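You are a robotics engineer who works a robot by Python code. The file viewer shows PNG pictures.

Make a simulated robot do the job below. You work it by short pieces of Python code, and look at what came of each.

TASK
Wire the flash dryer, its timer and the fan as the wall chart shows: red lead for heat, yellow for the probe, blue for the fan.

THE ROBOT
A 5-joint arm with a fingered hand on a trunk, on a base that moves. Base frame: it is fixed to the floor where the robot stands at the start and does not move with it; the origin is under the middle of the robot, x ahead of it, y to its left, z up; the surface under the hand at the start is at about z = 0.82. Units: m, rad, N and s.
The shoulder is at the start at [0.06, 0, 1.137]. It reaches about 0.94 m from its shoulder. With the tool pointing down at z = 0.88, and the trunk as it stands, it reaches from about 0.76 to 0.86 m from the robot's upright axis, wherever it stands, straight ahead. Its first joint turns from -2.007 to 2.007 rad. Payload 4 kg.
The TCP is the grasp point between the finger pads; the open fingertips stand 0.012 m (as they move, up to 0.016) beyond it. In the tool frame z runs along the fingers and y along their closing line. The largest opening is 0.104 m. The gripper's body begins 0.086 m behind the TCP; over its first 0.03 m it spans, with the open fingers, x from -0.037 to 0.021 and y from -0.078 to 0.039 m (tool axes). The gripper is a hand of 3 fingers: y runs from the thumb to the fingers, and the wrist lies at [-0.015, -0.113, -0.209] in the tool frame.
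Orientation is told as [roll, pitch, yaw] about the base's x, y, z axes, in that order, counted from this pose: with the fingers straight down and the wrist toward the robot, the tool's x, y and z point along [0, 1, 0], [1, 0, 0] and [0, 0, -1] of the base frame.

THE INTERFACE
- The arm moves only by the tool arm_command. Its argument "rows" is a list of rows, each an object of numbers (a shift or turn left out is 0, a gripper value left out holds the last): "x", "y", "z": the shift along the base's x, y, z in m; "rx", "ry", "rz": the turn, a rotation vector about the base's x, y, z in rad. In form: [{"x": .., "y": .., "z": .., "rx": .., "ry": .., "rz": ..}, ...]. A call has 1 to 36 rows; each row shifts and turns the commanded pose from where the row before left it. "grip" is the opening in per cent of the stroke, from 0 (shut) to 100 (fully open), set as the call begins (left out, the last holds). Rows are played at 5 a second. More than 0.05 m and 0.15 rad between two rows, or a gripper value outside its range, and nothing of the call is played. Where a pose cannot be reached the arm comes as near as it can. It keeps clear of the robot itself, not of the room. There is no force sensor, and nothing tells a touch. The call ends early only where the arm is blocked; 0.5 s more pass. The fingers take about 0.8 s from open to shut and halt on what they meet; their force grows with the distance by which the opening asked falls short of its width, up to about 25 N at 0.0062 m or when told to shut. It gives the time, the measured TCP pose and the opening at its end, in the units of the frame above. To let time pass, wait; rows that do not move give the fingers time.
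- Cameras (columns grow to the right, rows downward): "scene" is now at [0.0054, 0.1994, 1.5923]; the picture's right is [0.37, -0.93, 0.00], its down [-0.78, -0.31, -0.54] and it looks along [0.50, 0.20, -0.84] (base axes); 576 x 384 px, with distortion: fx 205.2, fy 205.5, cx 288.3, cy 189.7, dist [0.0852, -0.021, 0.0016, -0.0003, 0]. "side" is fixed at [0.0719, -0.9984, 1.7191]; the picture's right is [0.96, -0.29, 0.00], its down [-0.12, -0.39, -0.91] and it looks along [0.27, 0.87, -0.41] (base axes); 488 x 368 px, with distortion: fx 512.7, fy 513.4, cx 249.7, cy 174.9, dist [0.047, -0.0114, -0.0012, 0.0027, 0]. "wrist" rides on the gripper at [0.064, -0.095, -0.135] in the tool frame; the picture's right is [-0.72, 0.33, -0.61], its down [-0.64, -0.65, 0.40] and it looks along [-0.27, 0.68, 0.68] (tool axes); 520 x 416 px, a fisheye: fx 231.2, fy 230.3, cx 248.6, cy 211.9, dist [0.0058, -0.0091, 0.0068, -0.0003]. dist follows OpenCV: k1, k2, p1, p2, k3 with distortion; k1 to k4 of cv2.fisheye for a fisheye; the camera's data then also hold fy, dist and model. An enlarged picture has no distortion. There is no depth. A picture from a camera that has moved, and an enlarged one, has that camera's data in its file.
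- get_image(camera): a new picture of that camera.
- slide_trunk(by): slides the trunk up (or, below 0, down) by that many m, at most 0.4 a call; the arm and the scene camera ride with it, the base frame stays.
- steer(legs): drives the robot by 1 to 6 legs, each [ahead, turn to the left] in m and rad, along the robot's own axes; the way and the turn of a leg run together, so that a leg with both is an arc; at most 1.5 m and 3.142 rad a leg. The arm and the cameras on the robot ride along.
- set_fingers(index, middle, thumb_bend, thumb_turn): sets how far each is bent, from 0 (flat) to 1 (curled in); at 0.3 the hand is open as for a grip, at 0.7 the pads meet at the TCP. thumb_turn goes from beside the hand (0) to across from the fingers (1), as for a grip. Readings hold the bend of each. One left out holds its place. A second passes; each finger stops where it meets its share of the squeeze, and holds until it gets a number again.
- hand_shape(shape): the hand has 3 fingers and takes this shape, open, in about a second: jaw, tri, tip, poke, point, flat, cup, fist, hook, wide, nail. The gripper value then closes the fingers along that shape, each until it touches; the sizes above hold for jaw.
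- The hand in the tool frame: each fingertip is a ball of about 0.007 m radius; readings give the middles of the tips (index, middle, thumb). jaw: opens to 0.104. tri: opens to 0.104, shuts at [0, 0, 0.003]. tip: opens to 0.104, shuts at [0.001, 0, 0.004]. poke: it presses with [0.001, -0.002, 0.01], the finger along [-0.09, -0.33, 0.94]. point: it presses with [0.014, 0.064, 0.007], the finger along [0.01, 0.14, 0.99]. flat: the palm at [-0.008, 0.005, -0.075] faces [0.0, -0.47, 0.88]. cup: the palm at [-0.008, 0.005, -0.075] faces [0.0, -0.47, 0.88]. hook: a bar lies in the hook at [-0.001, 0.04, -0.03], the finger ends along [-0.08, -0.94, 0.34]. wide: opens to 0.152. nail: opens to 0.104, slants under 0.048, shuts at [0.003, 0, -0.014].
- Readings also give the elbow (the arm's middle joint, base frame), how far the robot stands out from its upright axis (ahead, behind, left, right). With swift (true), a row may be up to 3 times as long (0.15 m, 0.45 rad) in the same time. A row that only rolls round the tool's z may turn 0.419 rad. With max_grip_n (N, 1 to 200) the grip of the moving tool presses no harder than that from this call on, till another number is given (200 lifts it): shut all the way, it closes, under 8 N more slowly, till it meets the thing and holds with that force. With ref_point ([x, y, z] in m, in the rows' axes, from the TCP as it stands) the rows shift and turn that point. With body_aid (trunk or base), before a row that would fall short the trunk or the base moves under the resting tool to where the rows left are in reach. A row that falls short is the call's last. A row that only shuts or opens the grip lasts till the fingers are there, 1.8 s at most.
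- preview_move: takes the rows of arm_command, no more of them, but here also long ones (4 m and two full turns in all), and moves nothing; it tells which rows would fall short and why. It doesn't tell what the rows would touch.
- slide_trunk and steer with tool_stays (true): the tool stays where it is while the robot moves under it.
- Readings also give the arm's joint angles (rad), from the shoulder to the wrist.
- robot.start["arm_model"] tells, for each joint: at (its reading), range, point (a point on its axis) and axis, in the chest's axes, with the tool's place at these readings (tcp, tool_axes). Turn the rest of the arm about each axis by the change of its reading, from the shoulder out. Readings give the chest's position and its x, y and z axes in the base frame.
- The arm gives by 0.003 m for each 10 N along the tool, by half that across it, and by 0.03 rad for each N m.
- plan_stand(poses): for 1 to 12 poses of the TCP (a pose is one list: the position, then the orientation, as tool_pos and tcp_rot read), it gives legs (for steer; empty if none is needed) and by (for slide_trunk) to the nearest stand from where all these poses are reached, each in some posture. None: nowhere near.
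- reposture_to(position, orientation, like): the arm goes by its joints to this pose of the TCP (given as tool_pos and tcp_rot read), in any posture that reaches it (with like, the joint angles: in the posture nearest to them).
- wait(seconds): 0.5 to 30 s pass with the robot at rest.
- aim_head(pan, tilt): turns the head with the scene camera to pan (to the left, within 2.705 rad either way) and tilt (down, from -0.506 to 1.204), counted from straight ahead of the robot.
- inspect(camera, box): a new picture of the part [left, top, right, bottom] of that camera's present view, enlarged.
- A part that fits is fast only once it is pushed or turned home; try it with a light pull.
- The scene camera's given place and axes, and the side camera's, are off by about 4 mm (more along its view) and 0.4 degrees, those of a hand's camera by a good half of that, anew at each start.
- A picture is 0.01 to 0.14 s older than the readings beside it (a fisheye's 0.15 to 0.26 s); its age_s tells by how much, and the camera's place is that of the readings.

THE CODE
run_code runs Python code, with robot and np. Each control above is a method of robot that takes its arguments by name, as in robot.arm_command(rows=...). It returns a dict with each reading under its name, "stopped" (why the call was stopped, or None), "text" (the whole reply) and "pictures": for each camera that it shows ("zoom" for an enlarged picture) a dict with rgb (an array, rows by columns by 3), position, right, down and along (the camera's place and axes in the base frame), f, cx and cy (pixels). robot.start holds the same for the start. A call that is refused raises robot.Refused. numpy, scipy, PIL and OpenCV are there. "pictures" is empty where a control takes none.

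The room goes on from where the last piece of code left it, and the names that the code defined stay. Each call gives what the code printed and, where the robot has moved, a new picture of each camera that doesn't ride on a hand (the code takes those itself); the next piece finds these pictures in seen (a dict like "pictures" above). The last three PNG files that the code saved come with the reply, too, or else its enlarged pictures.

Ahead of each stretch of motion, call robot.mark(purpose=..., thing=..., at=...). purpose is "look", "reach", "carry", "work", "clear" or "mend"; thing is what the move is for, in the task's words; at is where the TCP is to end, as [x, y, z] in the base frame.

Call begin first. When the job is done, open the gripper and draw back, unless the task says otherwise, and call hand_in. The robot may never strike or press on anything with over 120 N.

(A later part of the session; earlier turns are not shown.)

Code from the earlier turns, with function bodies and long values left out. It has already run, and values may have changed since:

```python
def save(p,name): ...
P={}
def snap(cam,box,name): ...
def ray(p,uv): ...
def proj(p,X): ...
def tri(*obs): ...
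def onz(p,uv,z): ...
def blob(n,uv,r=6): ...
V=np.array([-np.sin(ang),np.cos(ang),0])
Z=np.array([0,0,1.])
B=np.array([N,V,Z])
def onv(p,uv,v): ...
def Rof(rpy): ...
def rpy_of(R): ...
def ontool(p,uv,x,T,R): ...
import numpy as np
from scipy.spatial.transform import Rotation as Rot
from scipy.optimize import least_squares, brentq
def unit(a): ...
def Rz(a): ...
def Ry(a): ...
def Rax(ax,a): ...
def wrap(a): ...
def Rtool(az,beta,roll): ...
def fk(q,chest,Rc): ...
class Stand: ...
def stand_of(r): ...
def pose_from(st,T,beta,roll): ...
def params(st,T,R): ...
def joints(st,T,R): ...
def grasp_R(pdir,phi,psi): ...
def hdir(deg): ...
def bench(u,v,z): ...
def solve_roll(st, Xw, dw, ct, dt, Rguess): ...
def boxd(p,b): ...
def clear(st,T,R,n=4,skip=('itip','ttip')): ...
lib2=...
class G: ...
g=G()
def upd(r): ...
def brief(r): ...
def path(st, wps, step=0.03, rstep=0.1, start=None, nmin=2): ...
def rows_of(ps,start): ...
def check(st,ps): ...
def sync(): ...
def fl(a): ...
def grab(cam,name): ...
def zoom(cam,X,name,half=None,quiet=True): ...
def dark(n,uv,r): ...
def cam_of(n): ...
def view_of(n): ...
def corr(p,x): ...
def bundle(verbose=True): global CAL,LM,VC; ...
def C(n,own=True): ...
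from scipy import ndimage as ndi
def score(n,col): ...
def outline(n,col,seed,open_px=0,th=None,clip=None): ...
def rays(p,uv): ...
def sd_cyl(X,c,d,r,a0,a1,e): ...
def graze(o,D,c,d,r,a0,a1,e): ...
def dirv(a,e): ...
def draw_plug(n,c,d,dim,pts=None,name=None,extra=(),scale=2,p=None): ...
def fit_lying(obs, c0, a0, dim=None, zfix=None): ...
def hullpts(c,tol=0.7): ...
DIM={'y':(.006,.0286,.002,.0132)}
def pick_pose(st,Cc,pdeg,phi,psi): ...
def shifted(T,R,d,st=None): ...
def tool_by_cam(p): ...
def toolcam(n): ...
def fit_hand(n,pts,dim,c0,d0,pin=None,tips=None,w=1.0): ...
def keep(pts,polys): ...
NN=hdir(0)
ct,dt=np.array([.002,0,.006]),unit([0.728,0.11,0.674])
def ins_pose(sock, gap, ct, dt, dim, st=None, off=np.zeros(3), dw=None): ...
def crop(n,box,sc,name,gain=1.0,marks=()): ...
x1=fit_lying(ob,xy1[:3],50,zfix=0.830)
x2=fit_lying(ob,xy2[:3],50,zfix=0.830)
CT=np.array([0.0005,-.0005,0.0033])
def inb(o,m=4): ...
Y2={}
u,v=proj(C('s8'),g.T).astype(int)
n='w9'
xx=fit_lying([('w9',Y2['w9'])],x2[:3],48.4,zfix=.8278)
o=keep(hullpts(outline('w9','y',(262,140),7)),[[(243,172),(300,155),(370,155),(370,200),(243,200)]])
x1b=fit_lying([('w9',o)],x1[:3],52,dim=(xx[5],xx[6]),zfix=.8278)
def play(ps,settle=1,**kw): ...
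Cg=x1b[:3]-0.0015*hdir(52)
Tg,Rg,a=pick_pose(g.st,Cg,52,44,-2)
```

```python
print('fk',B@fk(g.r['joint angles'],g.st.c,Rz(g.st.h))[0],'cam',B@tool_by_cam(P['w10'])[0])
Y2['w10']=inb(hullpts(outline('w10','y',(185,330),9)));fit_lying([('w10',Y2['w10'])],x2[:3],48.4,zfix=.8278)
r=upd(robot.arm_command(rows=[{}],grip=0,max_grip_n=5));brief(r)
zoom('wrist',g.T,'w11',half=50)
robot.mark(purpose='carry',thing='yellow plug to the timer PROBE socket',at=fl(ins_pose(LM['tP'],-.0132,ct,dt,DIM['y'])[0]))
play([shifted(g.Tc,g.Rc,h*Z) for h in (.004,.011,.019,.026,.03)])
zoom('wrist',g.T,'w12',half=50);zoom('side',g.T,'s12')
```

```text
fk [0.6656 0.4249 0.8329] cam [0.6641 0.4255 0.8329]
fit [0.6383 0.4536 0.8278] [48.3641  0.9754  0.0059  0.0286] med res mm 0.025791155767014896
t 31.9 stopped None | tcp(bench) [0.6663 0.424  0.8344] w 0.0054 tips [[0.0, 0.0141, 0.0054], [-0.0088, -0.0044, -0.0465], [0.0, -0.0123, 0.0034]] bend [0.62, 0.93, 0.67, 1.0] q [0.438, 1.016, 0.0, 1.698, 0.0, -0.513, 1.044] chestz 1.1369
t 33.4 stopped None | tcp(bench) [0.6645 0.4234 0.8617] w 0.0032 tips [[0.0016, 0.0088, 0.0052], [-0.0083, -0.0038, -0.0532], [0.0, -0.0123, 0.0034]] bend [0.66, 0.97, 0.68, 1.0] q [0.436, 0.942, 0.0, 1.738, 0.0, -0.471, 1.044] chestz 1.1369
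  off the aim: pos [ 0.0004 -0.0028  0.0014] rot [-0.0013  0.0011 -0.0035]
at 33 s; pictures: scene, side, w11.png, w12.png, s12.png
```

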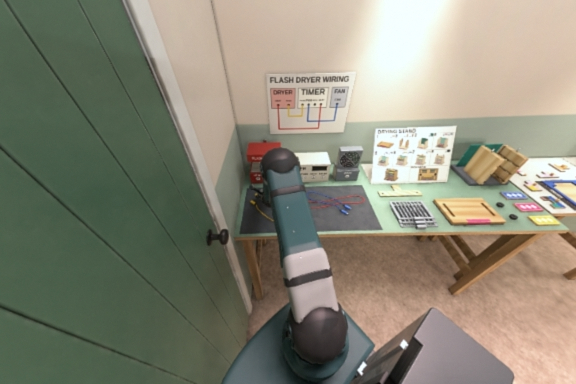

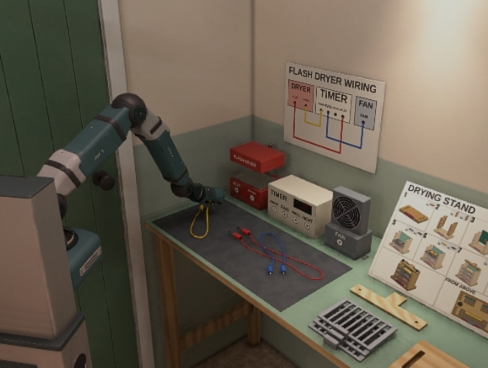

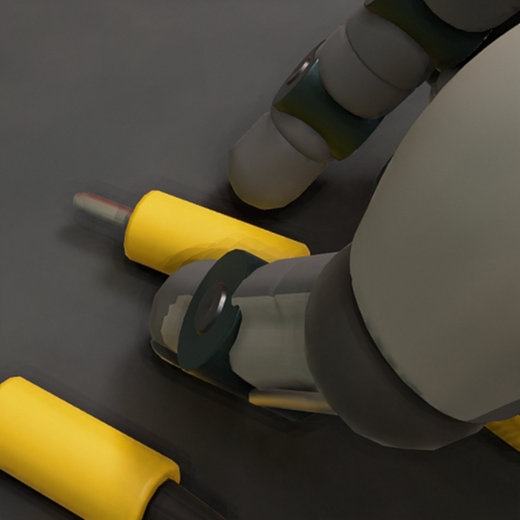

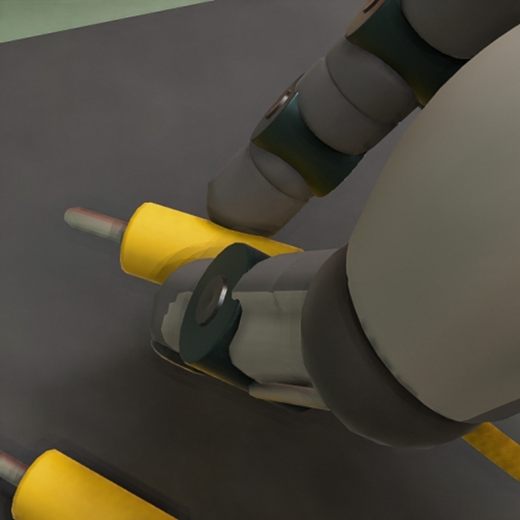

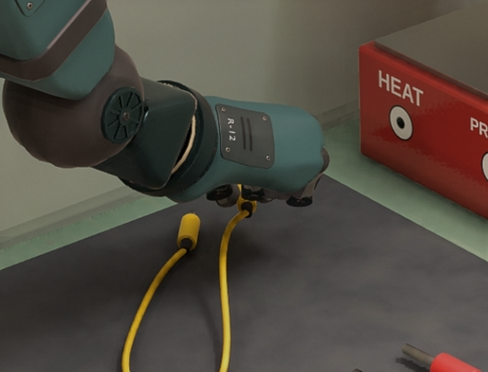

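```python
DIM['y']=(.0059,.0287,.0018,.0130)
tp=g.r['fingertips']
o=keep(hullpts(outline('w12','y',(160,240),7)),[[(157,283),(200,250),(260,235),(320,245),(320,310),(157,310)],[(203,205),(285,228),(285,245),(205,228)]])
c12,d12=fit_hand('w12',o,DIM['y'],CT,unit([.72,0,.69]))
print([np.linalg.norm(np.cross(np.array(t)-c12,d12)) for t in (tp[0],tp[2])])
draw_plug('w12',c12,d12,DIM['y'],o,extra=[np.array(t) for t in tp],p=toolcam('w12'))
def Tbest():
    Tf,Rf=fk(g.r['joint angles'],g.st.c,Rz(g.st.h));Tq,Rq=tool_by_cam(robot.get_image(camera='wrist')['pictures']['wrist'])
    return (Tf+Tq+g.T)/3,Rot.from_matrix([Rf,Rq,g.R]).mean().as_matrix()
Tb,Rb=Tbest()
u,v=proj(C('s12'),g.T).astype(int)
crop('s12',(u-70,v-30,u+60,v+50),8,'k12',1.7,[proj(C('s12'),Tb+Rb@np.array(t)) for t in (tp[0],tp[2],c12-d12*.01435)])
```

```text
w12 c [-0.0008 -0.0007  0.0065] d [0.7579 0.0265 0.6518] phi 40.7 skew 1.5 res mm 0.015
[np.float64(0.00986249085602462), np.float64(0.011880217434510074)]
at 33 s; pictures: ov_w12.png, k12.png
```

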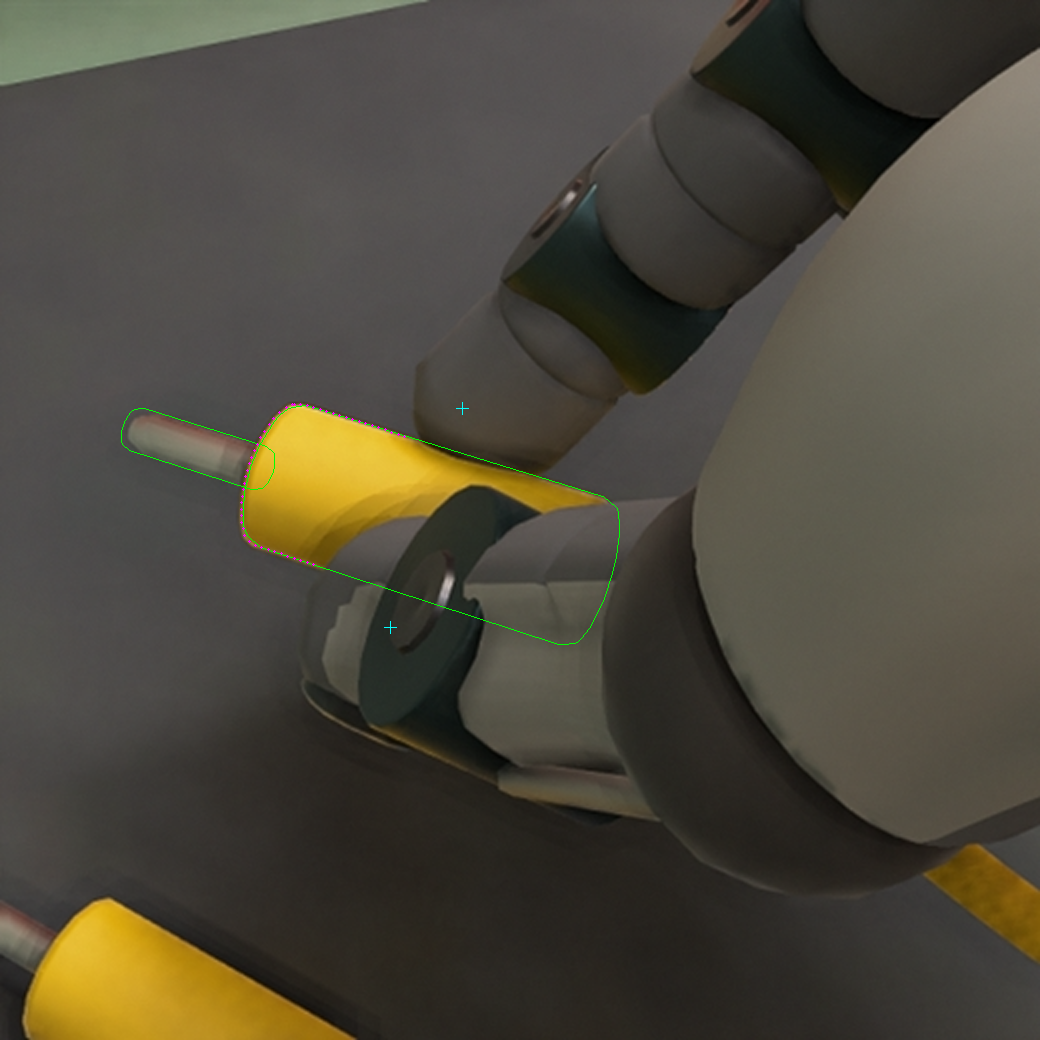

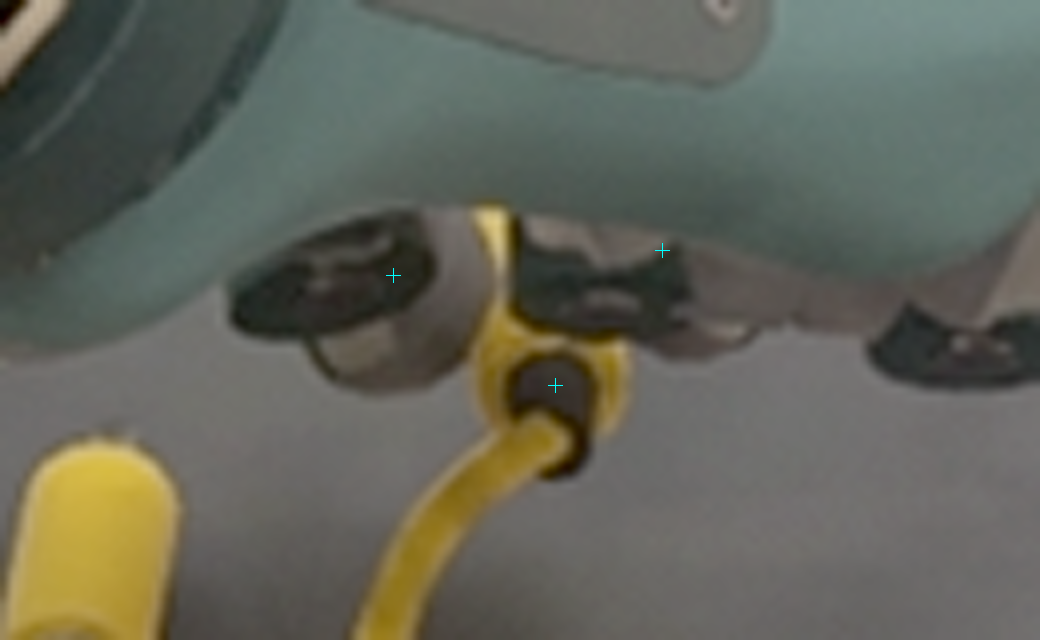

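```python
lib2b=lib2.replace("e=0.45*t+0.55*(0.5-0.5*np.cos(np.pi*t))","e=0.15*t+0.85*(0.5-0.5*np.cos(np.pi*t))").replace("s[-1]*1.25","s[-1]*1.35")
src=lib2b[lib2b.index('def path('):lib2b.index('def rows_of')];exec(src)
ct,dt=c12,d12
Tp,Rp=ins_pose(LM['tP'],.014,ct,dt,DIM['y'])
Tm,Rm=ins_pose(LM['tP'],.045,ct,dt,DIM['y'],off=bench(0,.04,.012))
ps=path(g.st,[(Tm,Rm),(Tp,Rp)],step=.02,rstep=.08);check(g.st,ps)
play(ps)
zoom('wrist',g.T+.022*NN,'w13',half=44);zoom('side',g.T+.02*NN,'s13');zoom('scene',g.T+.02*NN,'c13')
```

```text
24 rows; least clearance (0.028, 'mPIP', 'table') joint margins [1.2351 1.1881 0.8113 1.5457 0.9848]
t 38.6 stopped None | tcp(bench) [0.7509 0.2201 0.8641] w 0.0032 tips [[0.0016, 0.0088, 0.0052], [-0.0083, -0.0038, -0.0532], [0.0, -0.0123, 0.0034]] bend [0.66, 0.97, 0.68, 1.0] q [0.721, 1.044, 0.0, 1.323, 0.0, 0.211, 1.955] chestz 1.1369
  off the aim: pos [ 0.0003 -0.0006 -0.0004] rot [ 0.0031  0.003  -0.0061]
at 39 s; pictures: scene, side, w13.png, s13.png, c13.png
```

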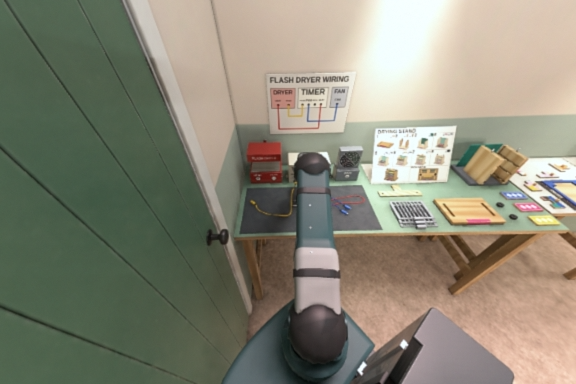

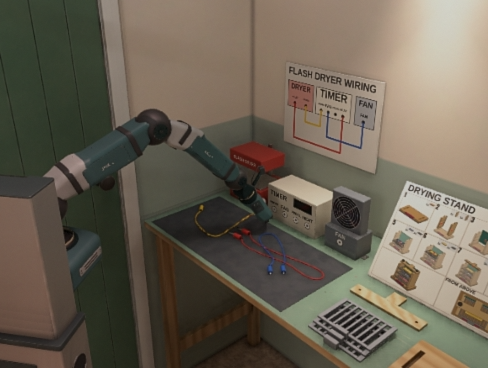

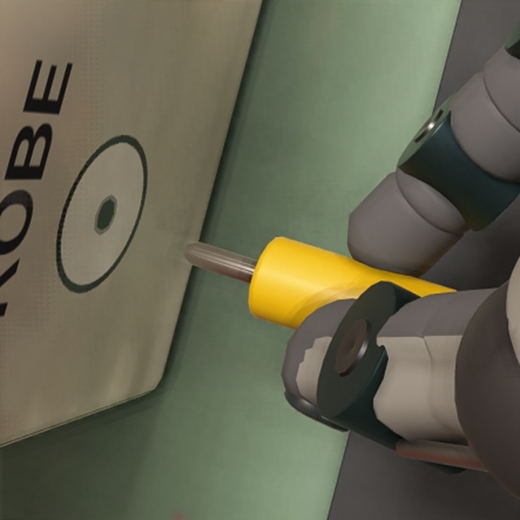

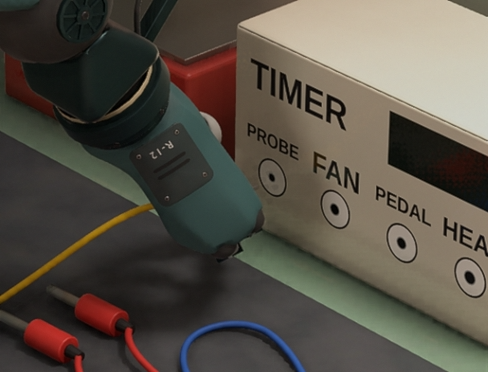

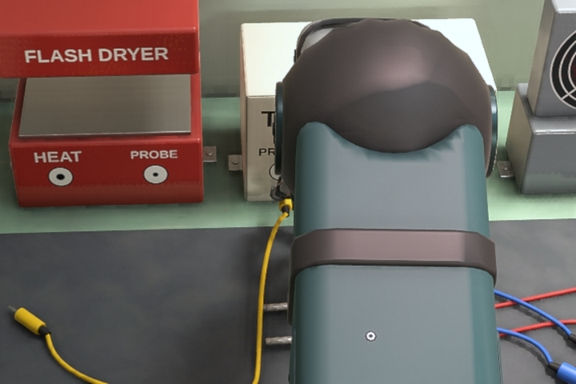

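```python
def ring_pts(n,p,Xs,Rr,nang=72,span=.002):
    # darkest point across the printed ring, along radial lines
    gI=ndi.gaussian_filter(P[n]['rgb'].astype(float).mean(2),0.7);out=[]
    for t in np.linspace(0,2*np.pi,nang,endpoint=False):
        e=np.cos(t)*V+np.sin(t)*Z;a,b=proj(p,Xs+(Rr-span)*e),proj(p,Xs+(Rr+span)*e)
        s=np.linspace(0,1,61);q=a+np.outer(s,b-a)
        if q.min()<1 or q[:,0].max()>gI.shape[1]-2 or q[:,1].max()>gI.shape[0]-2: continue
        v=ndi.map_coordinates(gI,[q[:,1],q[:,0]],order=1);lo=v.min();hi=min(v[:8].mean(),v[-8:].mean())
        if hi-lo<15: continue
        w=np.clip((lo+hi)/2-v,0,None);out.append((w@q)/w.sum())
    return np.array(out)
def fit_ring(n,p,X0,Rr,uv=None,free_r=False,verbose=True):
    X=X0.copy()
    if uv is not None: o,d=ray(p,uv);X=o+d*np.linalg.norm(X0-o)
    for it in range(3):
        pts=ring_pts(n,p,X,Rr);o,D=rays(p,pts)
        def res(x):
            Xc=x[:3];t=((Xc-o)@NN)/(D@NN);Q=o+t[:,None]*D-Xc;rr=np.linalg.norm(Q,axis=1)
            gr=np.array([np.linalg.norm(proj(p,Xc+q*(x[3]/np.linalg.norm(q)))-u)*np.sign(np.linalg.norm(q)-x[3]) for q,u in zip(Q,pts)])
            return np.r_[gr/.3,((np.linalg.norm(Xc-o)-np.linalg.norm(X0-o))/1e-5 if free_r else (x[3]-Rr)/1e-6)]
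        s=least_squares(res,np.r_[X,Rr],loss='soft_l1',x_scale=1e-3);X=s.x[:3];Rr=s.x[3]
    if verbose: print(n,'ring',B@X,'R',round(Rr,5),len(pts),'res px',(np.median(np.abs(s.fun))*.3).round(2))
    return X,Rr
for n,k in (('w1_t','tP'),('w1_t','tF'),('w2_d','dP'),('w2_d','dH'),('w1_d','dP'),('s13','tP'),('s13','tF'),('s13','tPed'),('c_u1','dP'),('c_u1','tP')): fit_ring(n,C(n),LM[k],.0118,free_r=True)
Xr,Rr=fit_ring('w13',C('w13'),LM['tP'],.0118,uv=(105,214),free_r=True)
o13=keep(hullpts(outline('w13','y',(290,280),7)),[[(295,330),(330,290),(380,275),(470,285),(470,350),(295,350)],[(343,240),(430,268),(430,288),(345,266)]])
c13,d13=fit_hand('w13',o13,DIM['y'],ct,dt)
draw_plug('w13',c13,d13,DIM['y'],o13,p=toolcam('w13'))
crop('s13',(235,150,305,210),12,'k13',1.5)
```

```text
w1_t ring [0.7957 0.2249 0.861 ] R 0.01151 72 res px 0.09
w1_t ring [0.7956 0.172  0.861 ] R 0.01151 72 res px 0.09
w2_d ring [0.7957 0.3451 0.861 ] R 0.01172 72 res px 0.14
w2_d ring [0.7956 0.435  0.861 ] R 0.01169 72 res px 0.14
w1_d ring [0.7956 0.3448 0.8609] R 0.01178 72 res px 0.12
s13 ring [0.7957 0.2249 0.861 ] R 0.01158 72 res px 0.12
s13 ring [0.7957 0.1719 0.861 ] R 0.01159 72 res px 0.12
s13 ring [0.7956 0.118  0.861 ] R 0.01163 72 res px 0.13
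Traceback (most recent call last):
  File "code35", line 25, in <module>
    for n,k in (('w1_t','tP'),('w1_t','tF'),('w2_d','dP'),('w2_d','dH'),('w1_d','dP'),('s13','tP'),('s13','tF'),('s13','tPed'),('c_u1','dP'),('c_u1','tP')): fit_ring(n,C(n),LM[k],.0118,free_r=True)
                                                                                                                                                             ~~~~~~~~^^^^^^^^^^^^^^^^^^^^^^^^^^^^^^^^
  File "code35", line 17, in fit_ring
    pts=ring_pts(n,p,X,Rr);o,D=rays(p,pts)
                               ~~~~^^^^^^^
IndexError: too many indices for array: array is 1-dimensional, but 2 were indexed
at 39 s; pictures: none, as the robot has not moved
```

```python
Xr,Rr=fit_ring('w13',C('w13'),LM['tP'],.0115,uv=(105,214),free_r=True)
Xr2,_=fit_ring('w13',C('w13'),LM['tP'],.01152,uv=(105,214))
print('hole centre px',dark('w13',(105,214),22),'ring centre px',proj(C('w13'),Xr))
o13=keep(hullpts(outline('w13','y',(290,280),7)),[[(295,330),(330,290),(380,275),(470,285),(470,350),(295,350)],[(343,240),(430,268),(430,288),(345,266)]])
c13,d13=fit_hand('w13',o13,DIM['y'],ct,dt)
draw_plug('w13',c13,d13,DIM['y'],o13,p=toolcam('w13'))
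Tq,Rq=tool_by_cam(P['w13']);tipw=Tq+Rq@(c13+d13*(DIM['y'][1]/2+DIM['y'][3]));print('tip',B@tipw,'dir',B@Rq@d13,'rel',B@(tipw-Xr),B@(tipw-Xr2))
crop('s13',(235,150,305,210),12,'k13',1.5,[proj(C('s13'),LM['tP']+tipw-Xr2)])
crop('w13',(50,150,290,330),4,'k13w',1.2)
```

```text
w13 ring [0.7975 0.2238 0.8617] R 0.01139 72 res px 0.13
w13 ring [0.7984 0.2241 0.8598] R 0.01152 72 res px 0.13
hole centre px (np.float64(105.12397604363468), np.float64(214.40862686822675)) ring centre px [103.7867 213.1866]
w13 c [-0.0003 -0.0017  0.0054] d [0.7817 0.0021 0.6236] phi 38.6 skew 0.1 res mm 0.011000000000000001
tip [0.7836 0.2251 0.8632] dir [ 0.999  -0.0096  0.0428] rel [-0.0138  0.0013  0.0015] [-0.0148  0.0009  0.0034]
at 39 s; pictures: ov_w13.png, k13.png, k13w.png
```

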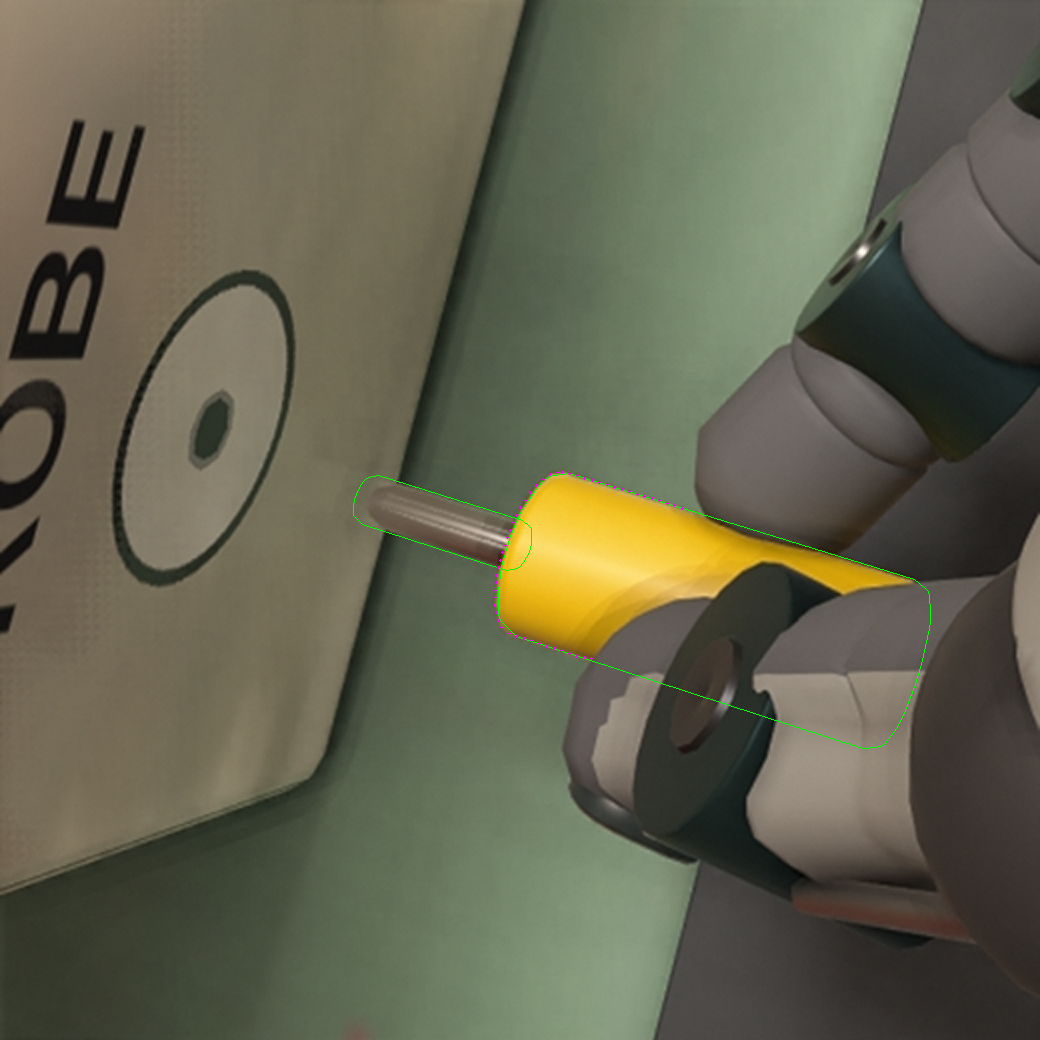

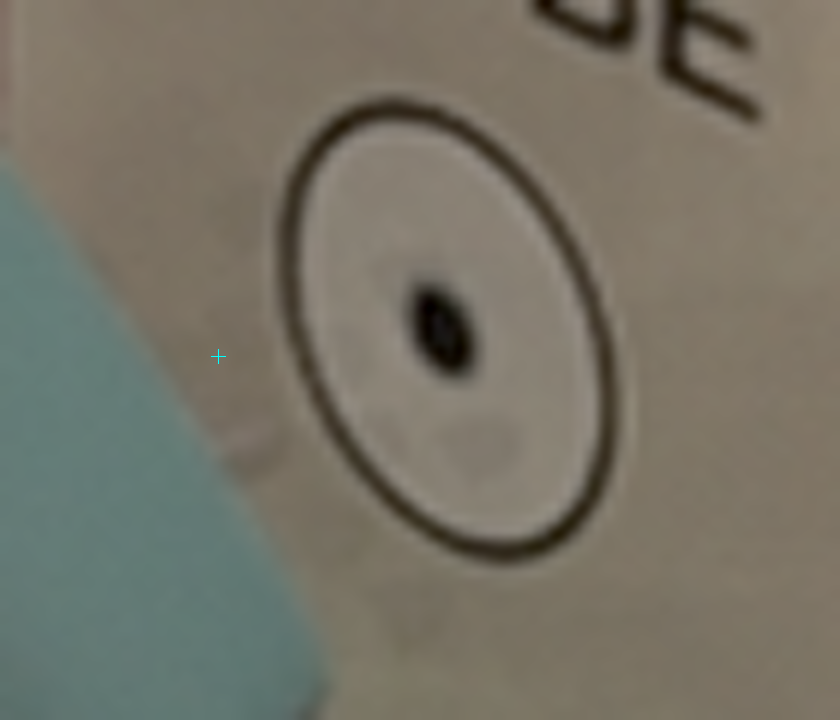

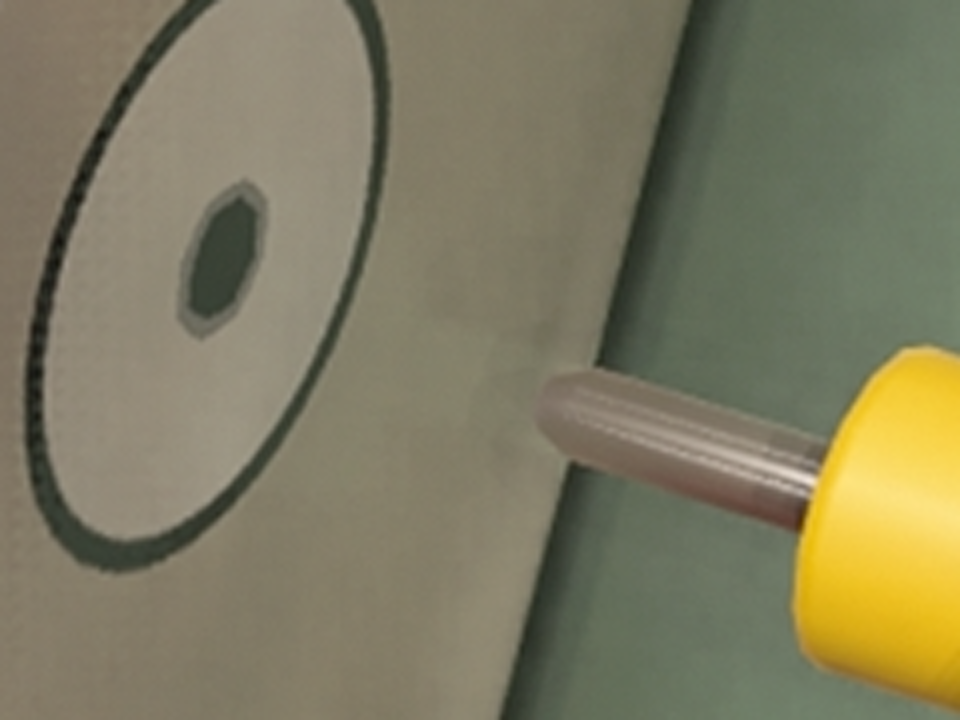

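```python
def anchor(n,X,uv):
    p=C(n);o,d=ray(p,uv);e=(X-o)-((X-o)@d)*d;q=dict(p);q['position']=o+e;return q
def rel(sock,obs):
    X,e=tri(*[(anchor(n,sock,h),t) for n,h,t in obs]);print('tip - hole (u,v,z)',B@(X-sock),e);return X-sock
hs=dark('s13',(271,177),8);print(hs)
d=rel(LM['tP'],[('w13',(105.1,214.4),(186.5,249.5)),('s13',hs,(257.8,186.0))])
pa=anchor('w13',LM['tP'],(105.1,214.4));print(B@ray(pa,(186.5,249.5))[1],B@ray(C('s13'),hs)[1])
Tq,Rq=tool_by_cam(P['w13']);Tq=Tq+pa['position']-C('w13')['position'];print('tip in tool',Rq.T@(LM['tP']+d-Tq),'model',c13+d13*.0265)
u,v=proj(C('c13'),LM['tP']).astype(int)
crop('c13',(u-35,v-25,u+35,v+55),10,'k13c',1.5,[proj(C('c13'),LM['tP']),proj(C('c13'),LM['tP']+d),proj(C('c13'),LM['tP']+d-.041*NN)])
print(proj(C('c13'),LM['dP']),dark('c13',(155,174),6),proj(C('c13'),LM['dH']),dark('c13',(61,176),7))
```

```text
(np.float64(271.35267705536165), np.float64(177.07447896061703))
tip - hole (u,v,z) [-0.0117  0.0012 -0.0027] [0.0013, 0.0013]
[ 0.3942  0.165  -0.9041] [ 0.6186  0.6324 -0.4663]
tip in tool [0.0204 0.0012 0.0261] model [ 0.0205 -0.0017  0.0219]
[154.7332 174.6435] (np.float64(155.0747889650508), np.float64(174.0936357842436)) [ 59.7018 177.0656] (np.float64(60.017400533916565), np.float64(176.45581679585732))
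at 39 s; pictures: k13c.png
```

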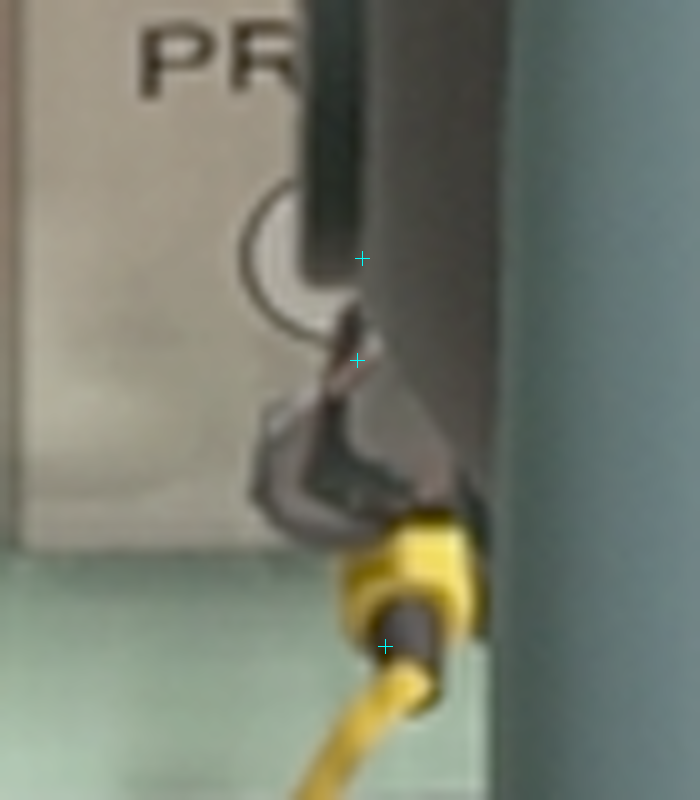

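```python
brief(upd(robot.wait(seconds=0.5)))
zoom('side',g.T+.02*NN,'s14');zoom('scene',g.T+.02*NN,'c14');zoom('wrist',g.T+.022*NN,'w14',half=44)
h=dark('w14',proj(C('w14'),LM['tP']),26);h=dark('w14',h,22);print(h)
Xr,Rr=fit_ring('w14',C('w14'),LM['tP'],.0115,uv=h,free_r=True);Xr2,_=fit_ring('w14',C('w14'),LM['tP'],.01152,uv=h)
crop('s14',(235,150,305,210),12,'k14',1.5);crop('w14',(50,150,290,330),4,'k14w',1.2)
```

```text
t 39.1 stopped None | tcp(bench) [0.7505 0.2202 0.8642] w 0.0032 tips [[0.0016, 0.0088, 0.0052], [-0.0083, -0.0038, -0.0532], [0.0, -0.0123, 0.0034]] bend [0.66, 0.97, 0.68, 1.0] q [0.721, 1.044, 0.0, 1.325, 0.0, 0.209, 1.955] chestz 1.1369
(np.float64(109.04575967855936), np.float64(231.91375732485628))
w14 ring [0.7959 0.2262 0.8613] R 0.01144 72 res px 0.13
w14 ring [0.7966 0.2264 0.8601] R 0.01152 72 res px 0.13
at 39 s; pictures: scene, side, w14.png, k14.png, k14w.png
```

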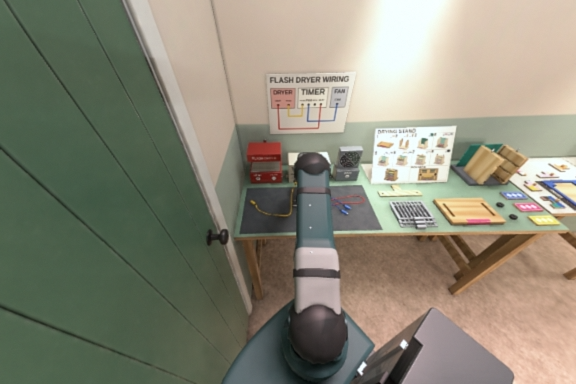

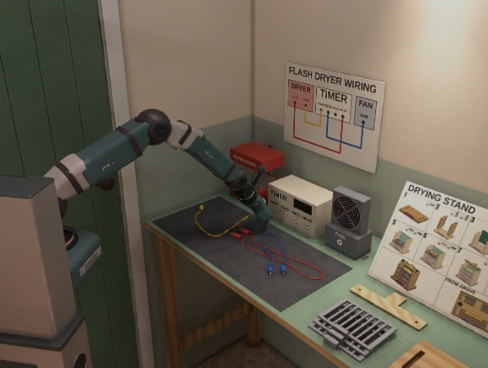

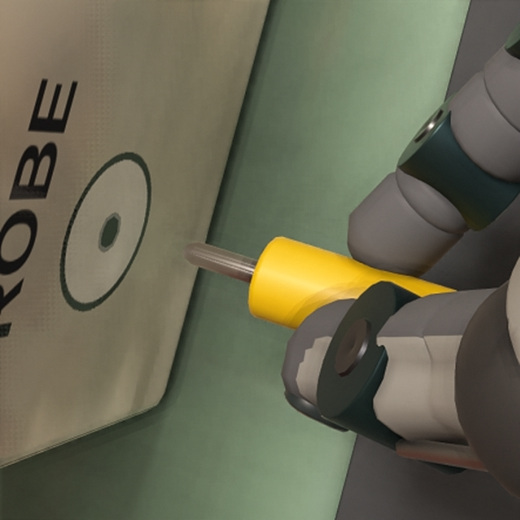

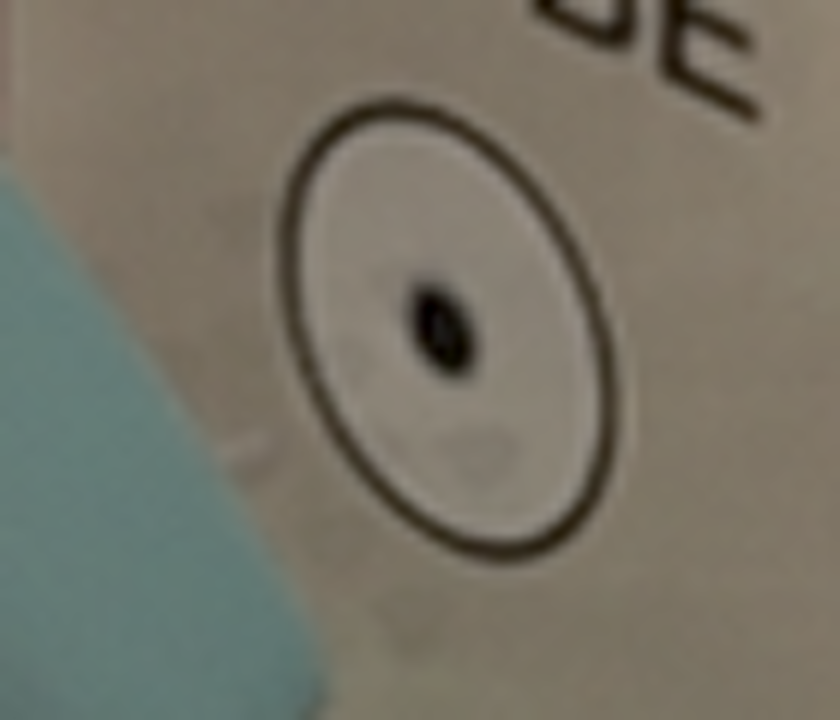

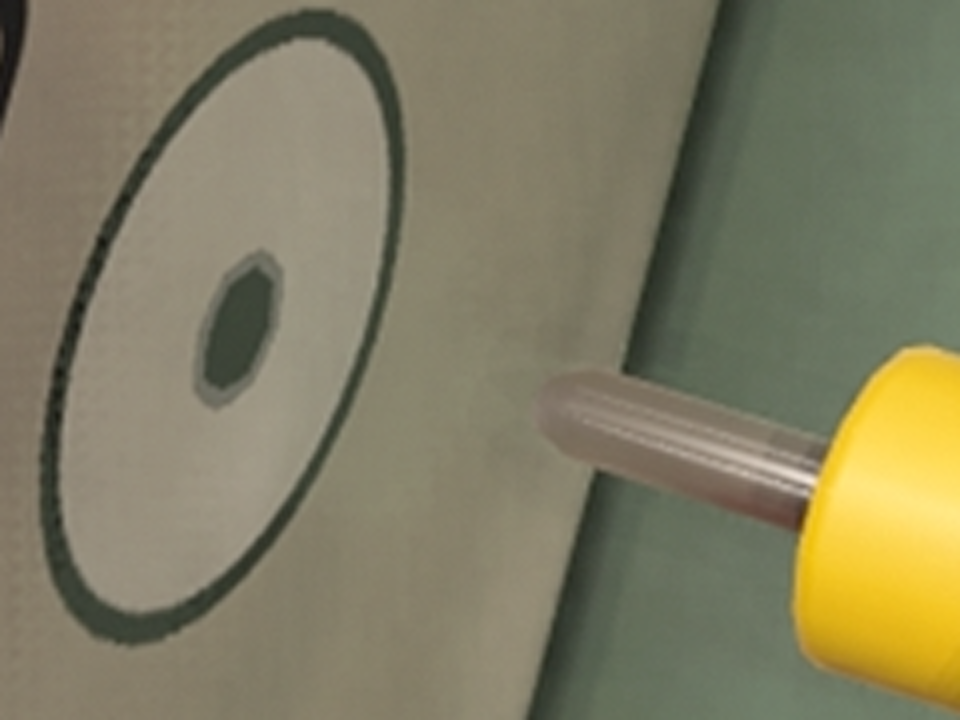

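```python
hs=dark('s14',(271,177),8)
d=rel(LM['tP'],[('w14',h,(186.0,250.0)),('s14',hs,(257.3,186.4))])
pa=anchor('w14',LM['tP'],h)
Tq,Rq=tool_by_cam(P['w14']);Tq=Tq+pa['position']-C('w14')['position'];print('tip in tool',Rq.T@(LM['tP']+d-Tq),'model',c13+d13*.0265, 'model rel',B@(Tq+Rq@(c13+d13*.0265)-LM['tP']))
u,v=proj(C('c14'),LM['tP']).astype(int)
crop('c14',(u-35,v-25,u+35,v+55),10,'k14c',1.5,[proj(C('c14'),LM['tP']),proj(C('c14'),LM['tP']+d),proj(C('c14'),LM['tP']+d-.041*NN),proj(C('c14'),Tq+Rq@(c13-d13*.01435))])
print(u,v,proj(C('c14'),LM['dP']),dark('c14',(155,174),6))
```

```text
tip - hole (u,v,z) [-0.0118 -0.0004 -0.0019] [0.0001, 0.0001]
tip in tool [0.0193 0.0004 0.0254] model [ 0.0205 -0.0017  0.0219] model rel [-0.0133 -0.0012  0.0019]
280 171 [154.7483 174.6862] (np.float64(155.0021220801857), np.float64(174.13100751260677))
at 39 s; pictures: k14c.png
```

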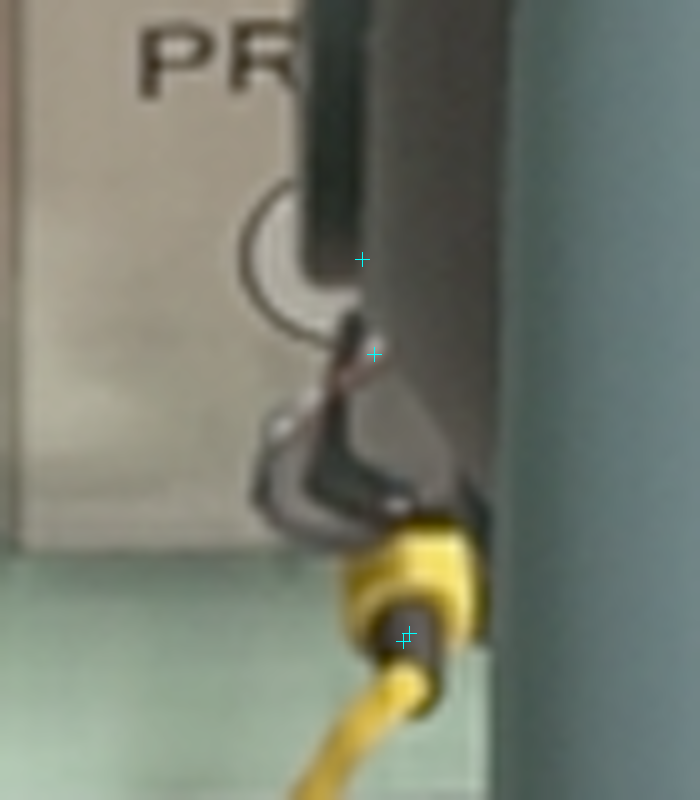

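```python
def set_hold(sock,d,dirw):
    g.tip=g.Rc.T@(sock+d-g.Tc);g.dir=g.Rc.T@unit(dirw)
def at_gap(sock,gap,off=np.zeros(3),dw=None):
    return solve_roll(g.st,sock+off-gap*NN,NN if dw is None else dw,g.tip,g.dir,g.Rc)
def settle():
    upd(robot.wait(seconds=0.5))
def look(tag,X,cams=('side','wrist')):
    for c in cams: zoom(c,X,{'side':'s','scene':'c','wrist':'w'}[c]+tag,half=44 if c=='wrist' else None)
def crop_at(n,X,w,h,sc,name,gain=1.3,marks=(),dx=0,dy=0):
    u,v=proj(C(n),X).astype(int);H,W=P[n]['rgb'].shape[:2];x0=int(np.clip(u-w//2+dx,0,W-w));y0=int(np.clip(v-h//2+dy,0,H-h))
    crop(n,(x0,y0,x0+w,y0+h),sc,name,gain,marks);P[n]['crop']=(x0,y0,sc);print(name,'crop origin',x0,y0,'scale',sc)
def uc(n,q): x0,y0,sc=P[n]['crop'];return (x0+q[0]/sc-.5,y0+q[1]/sc-.5)
def hole(n,X,r): 
    h=dark(n,proj(C(n),X),int(r*1.25));return dark(n,h,r)
set_hold(LM['tP'],d,dirv(-.3,-1.2))
play([at_gap(LM['tP'],x) for x in (.009,.005,.0025,.002)],settle=0);settle()
look('15',LM['tP']-.012*NN)
crop_at('s15',LM['tP'],70,60,12,'k15',1.5);crop_at('w15',LM['tP'],240,180,4,'k15w',1.2,dx=50)
```

```text
t 40.0 stopped None | tcp(bench) [0.761  0.2197 0.865 ] w 0.0032 tips [[0.0016, 0.0088, 0.0052], [-0.0083, -0.0038, -0.0532], [0.0, -0.0123, 0.0034]] bend [0.66, 0.97, 0.68, 1.0] q [0.719, 1.061, 0.0, 1.29, 0.0, 0.206, 1.946] chestz 1.1369
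  off the aim: pos [ 0.0007 -0.0013 -0.0007] rot [0.0001 0.0035 0.0017]
k15 crop origin 224 153 scale 12
k15w crop origin 114 121 scale 4
at 41 s; pictures: scene, side, w15.png, k15.png, k15w.png
```

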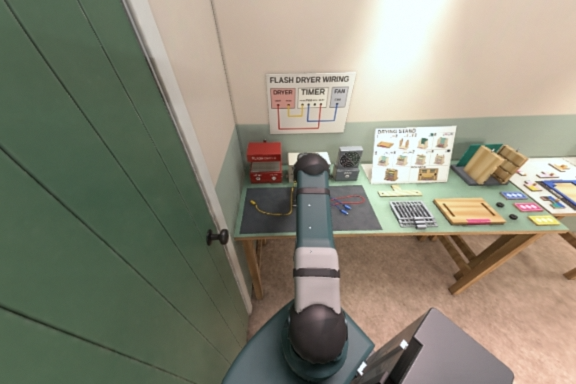

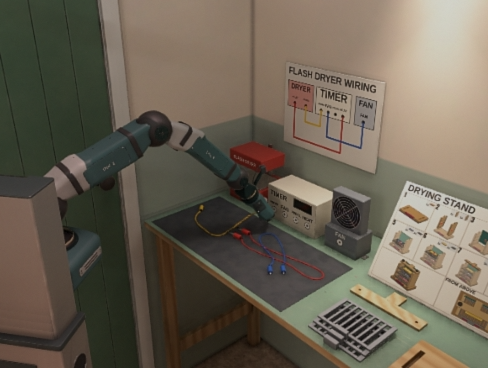

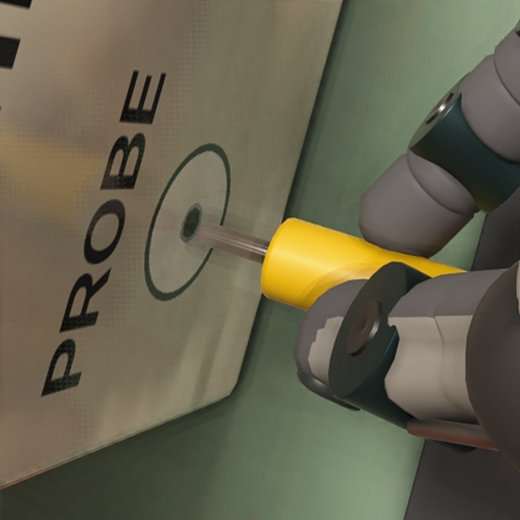

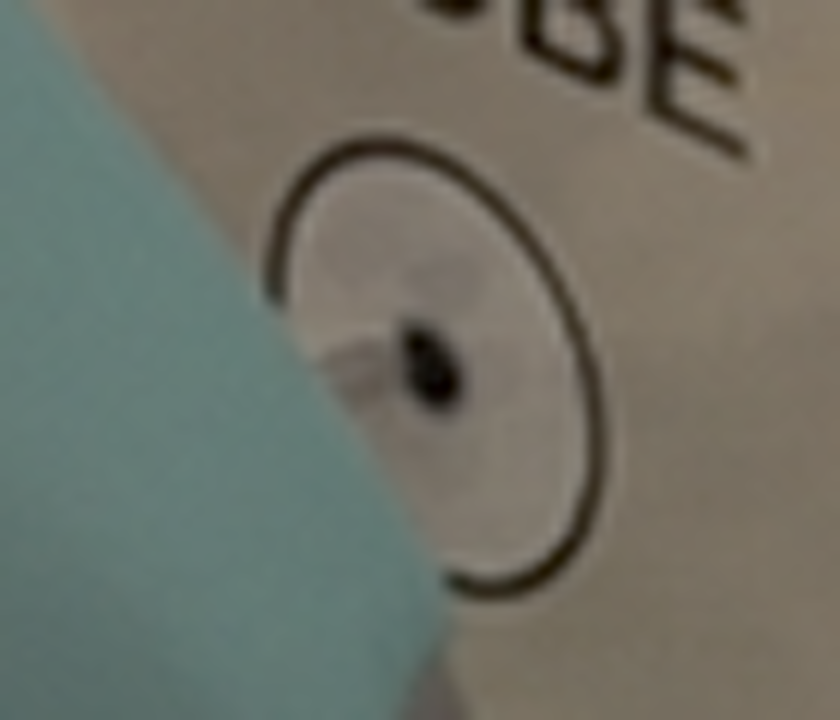

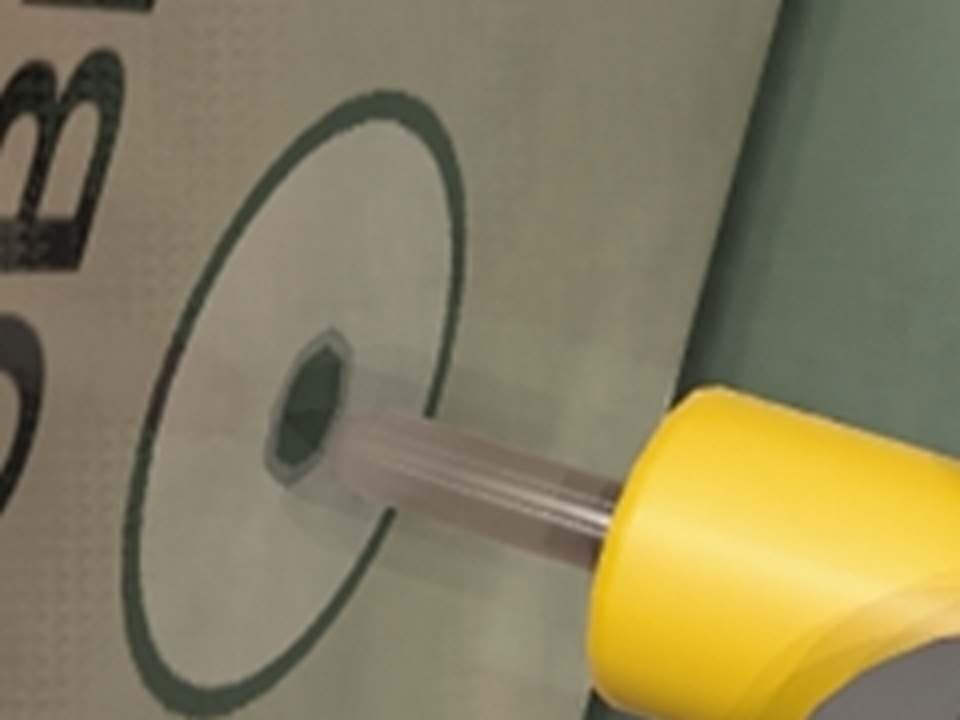

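```python
d=rel(LM['tP'],[('w15',uc('w15',(308,408)),uc('w15',(341,442))),('s15',uc('s15',(429,367)),uc('s15',(400,362)))])
print(proj(C('s15'),LM['tP']),uc('s15',(429,367)))
fit_ring('w15',C('w15'),LM['tP'],.01145,uv=uc('w15',(308,408)));fit_ring('w14',C('w14'),LM['tP'],.01145,uv=h)
```

```text
tip - hole (u,v,z) [-0.0017  0.0006  0.0006] [0.0002, 0.0002]
[259.5096 183.1695] (259.25, 183.08333333333334)
w15 ring [0.7947 0.2263 0.8602] R 0.01145 69 res px 0.15
w14 ring [0.796  0.2262 0.8611] R 0.01145 72 res px 0.13
at 41 s; pictures: none, as the robot has not moved
```

```python
set_hold(LM['tP'],d*np.array([1,1,.8]),g.Rc@g.dir)
robot.mark(purpose='work',thing='press the yellow plug into the timer PROBE socket',at=fl(at_gap(LM['tP'],-.013)[0]))
play([at_gap(LM['tP'],x) for x in (.0012,0,-.002,-.004,-.005)],settle=0);settle()
look('16',LM['tP']-.012*NN)
crop_at('s16',LM['tP'],70,60,12,'k16',1.5);crop_at('w16',LM['tP'],240,180,4,'k16w',1.2,dx=50)
```

```text
t 42.0 stopped None | tcp(bench) [0.7669 0.2195 0.8657] w 0.0002 tips [[0.0013, 0.0052, 0.0042], [-0.0076, -0.0035, -0.0501], [0.0004, -0.008, 0.0028]] bend [0.69, 0.95, 0.7, 1.0] q [0.721, 1.082, 0.0, 1.248, 0.0, 0.227, 1.944] chestz 1.1369
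  off the aim: pos [-0.0002 -0.0009  0.0004] rot [0.0002 0.0035 0.0017]
k16 crop origin 224 153 scale 12
k16w crop origin 110 121 scale 4
at 43 s; pictures: scene, side, w16.png, k16.png, k16w.png
```

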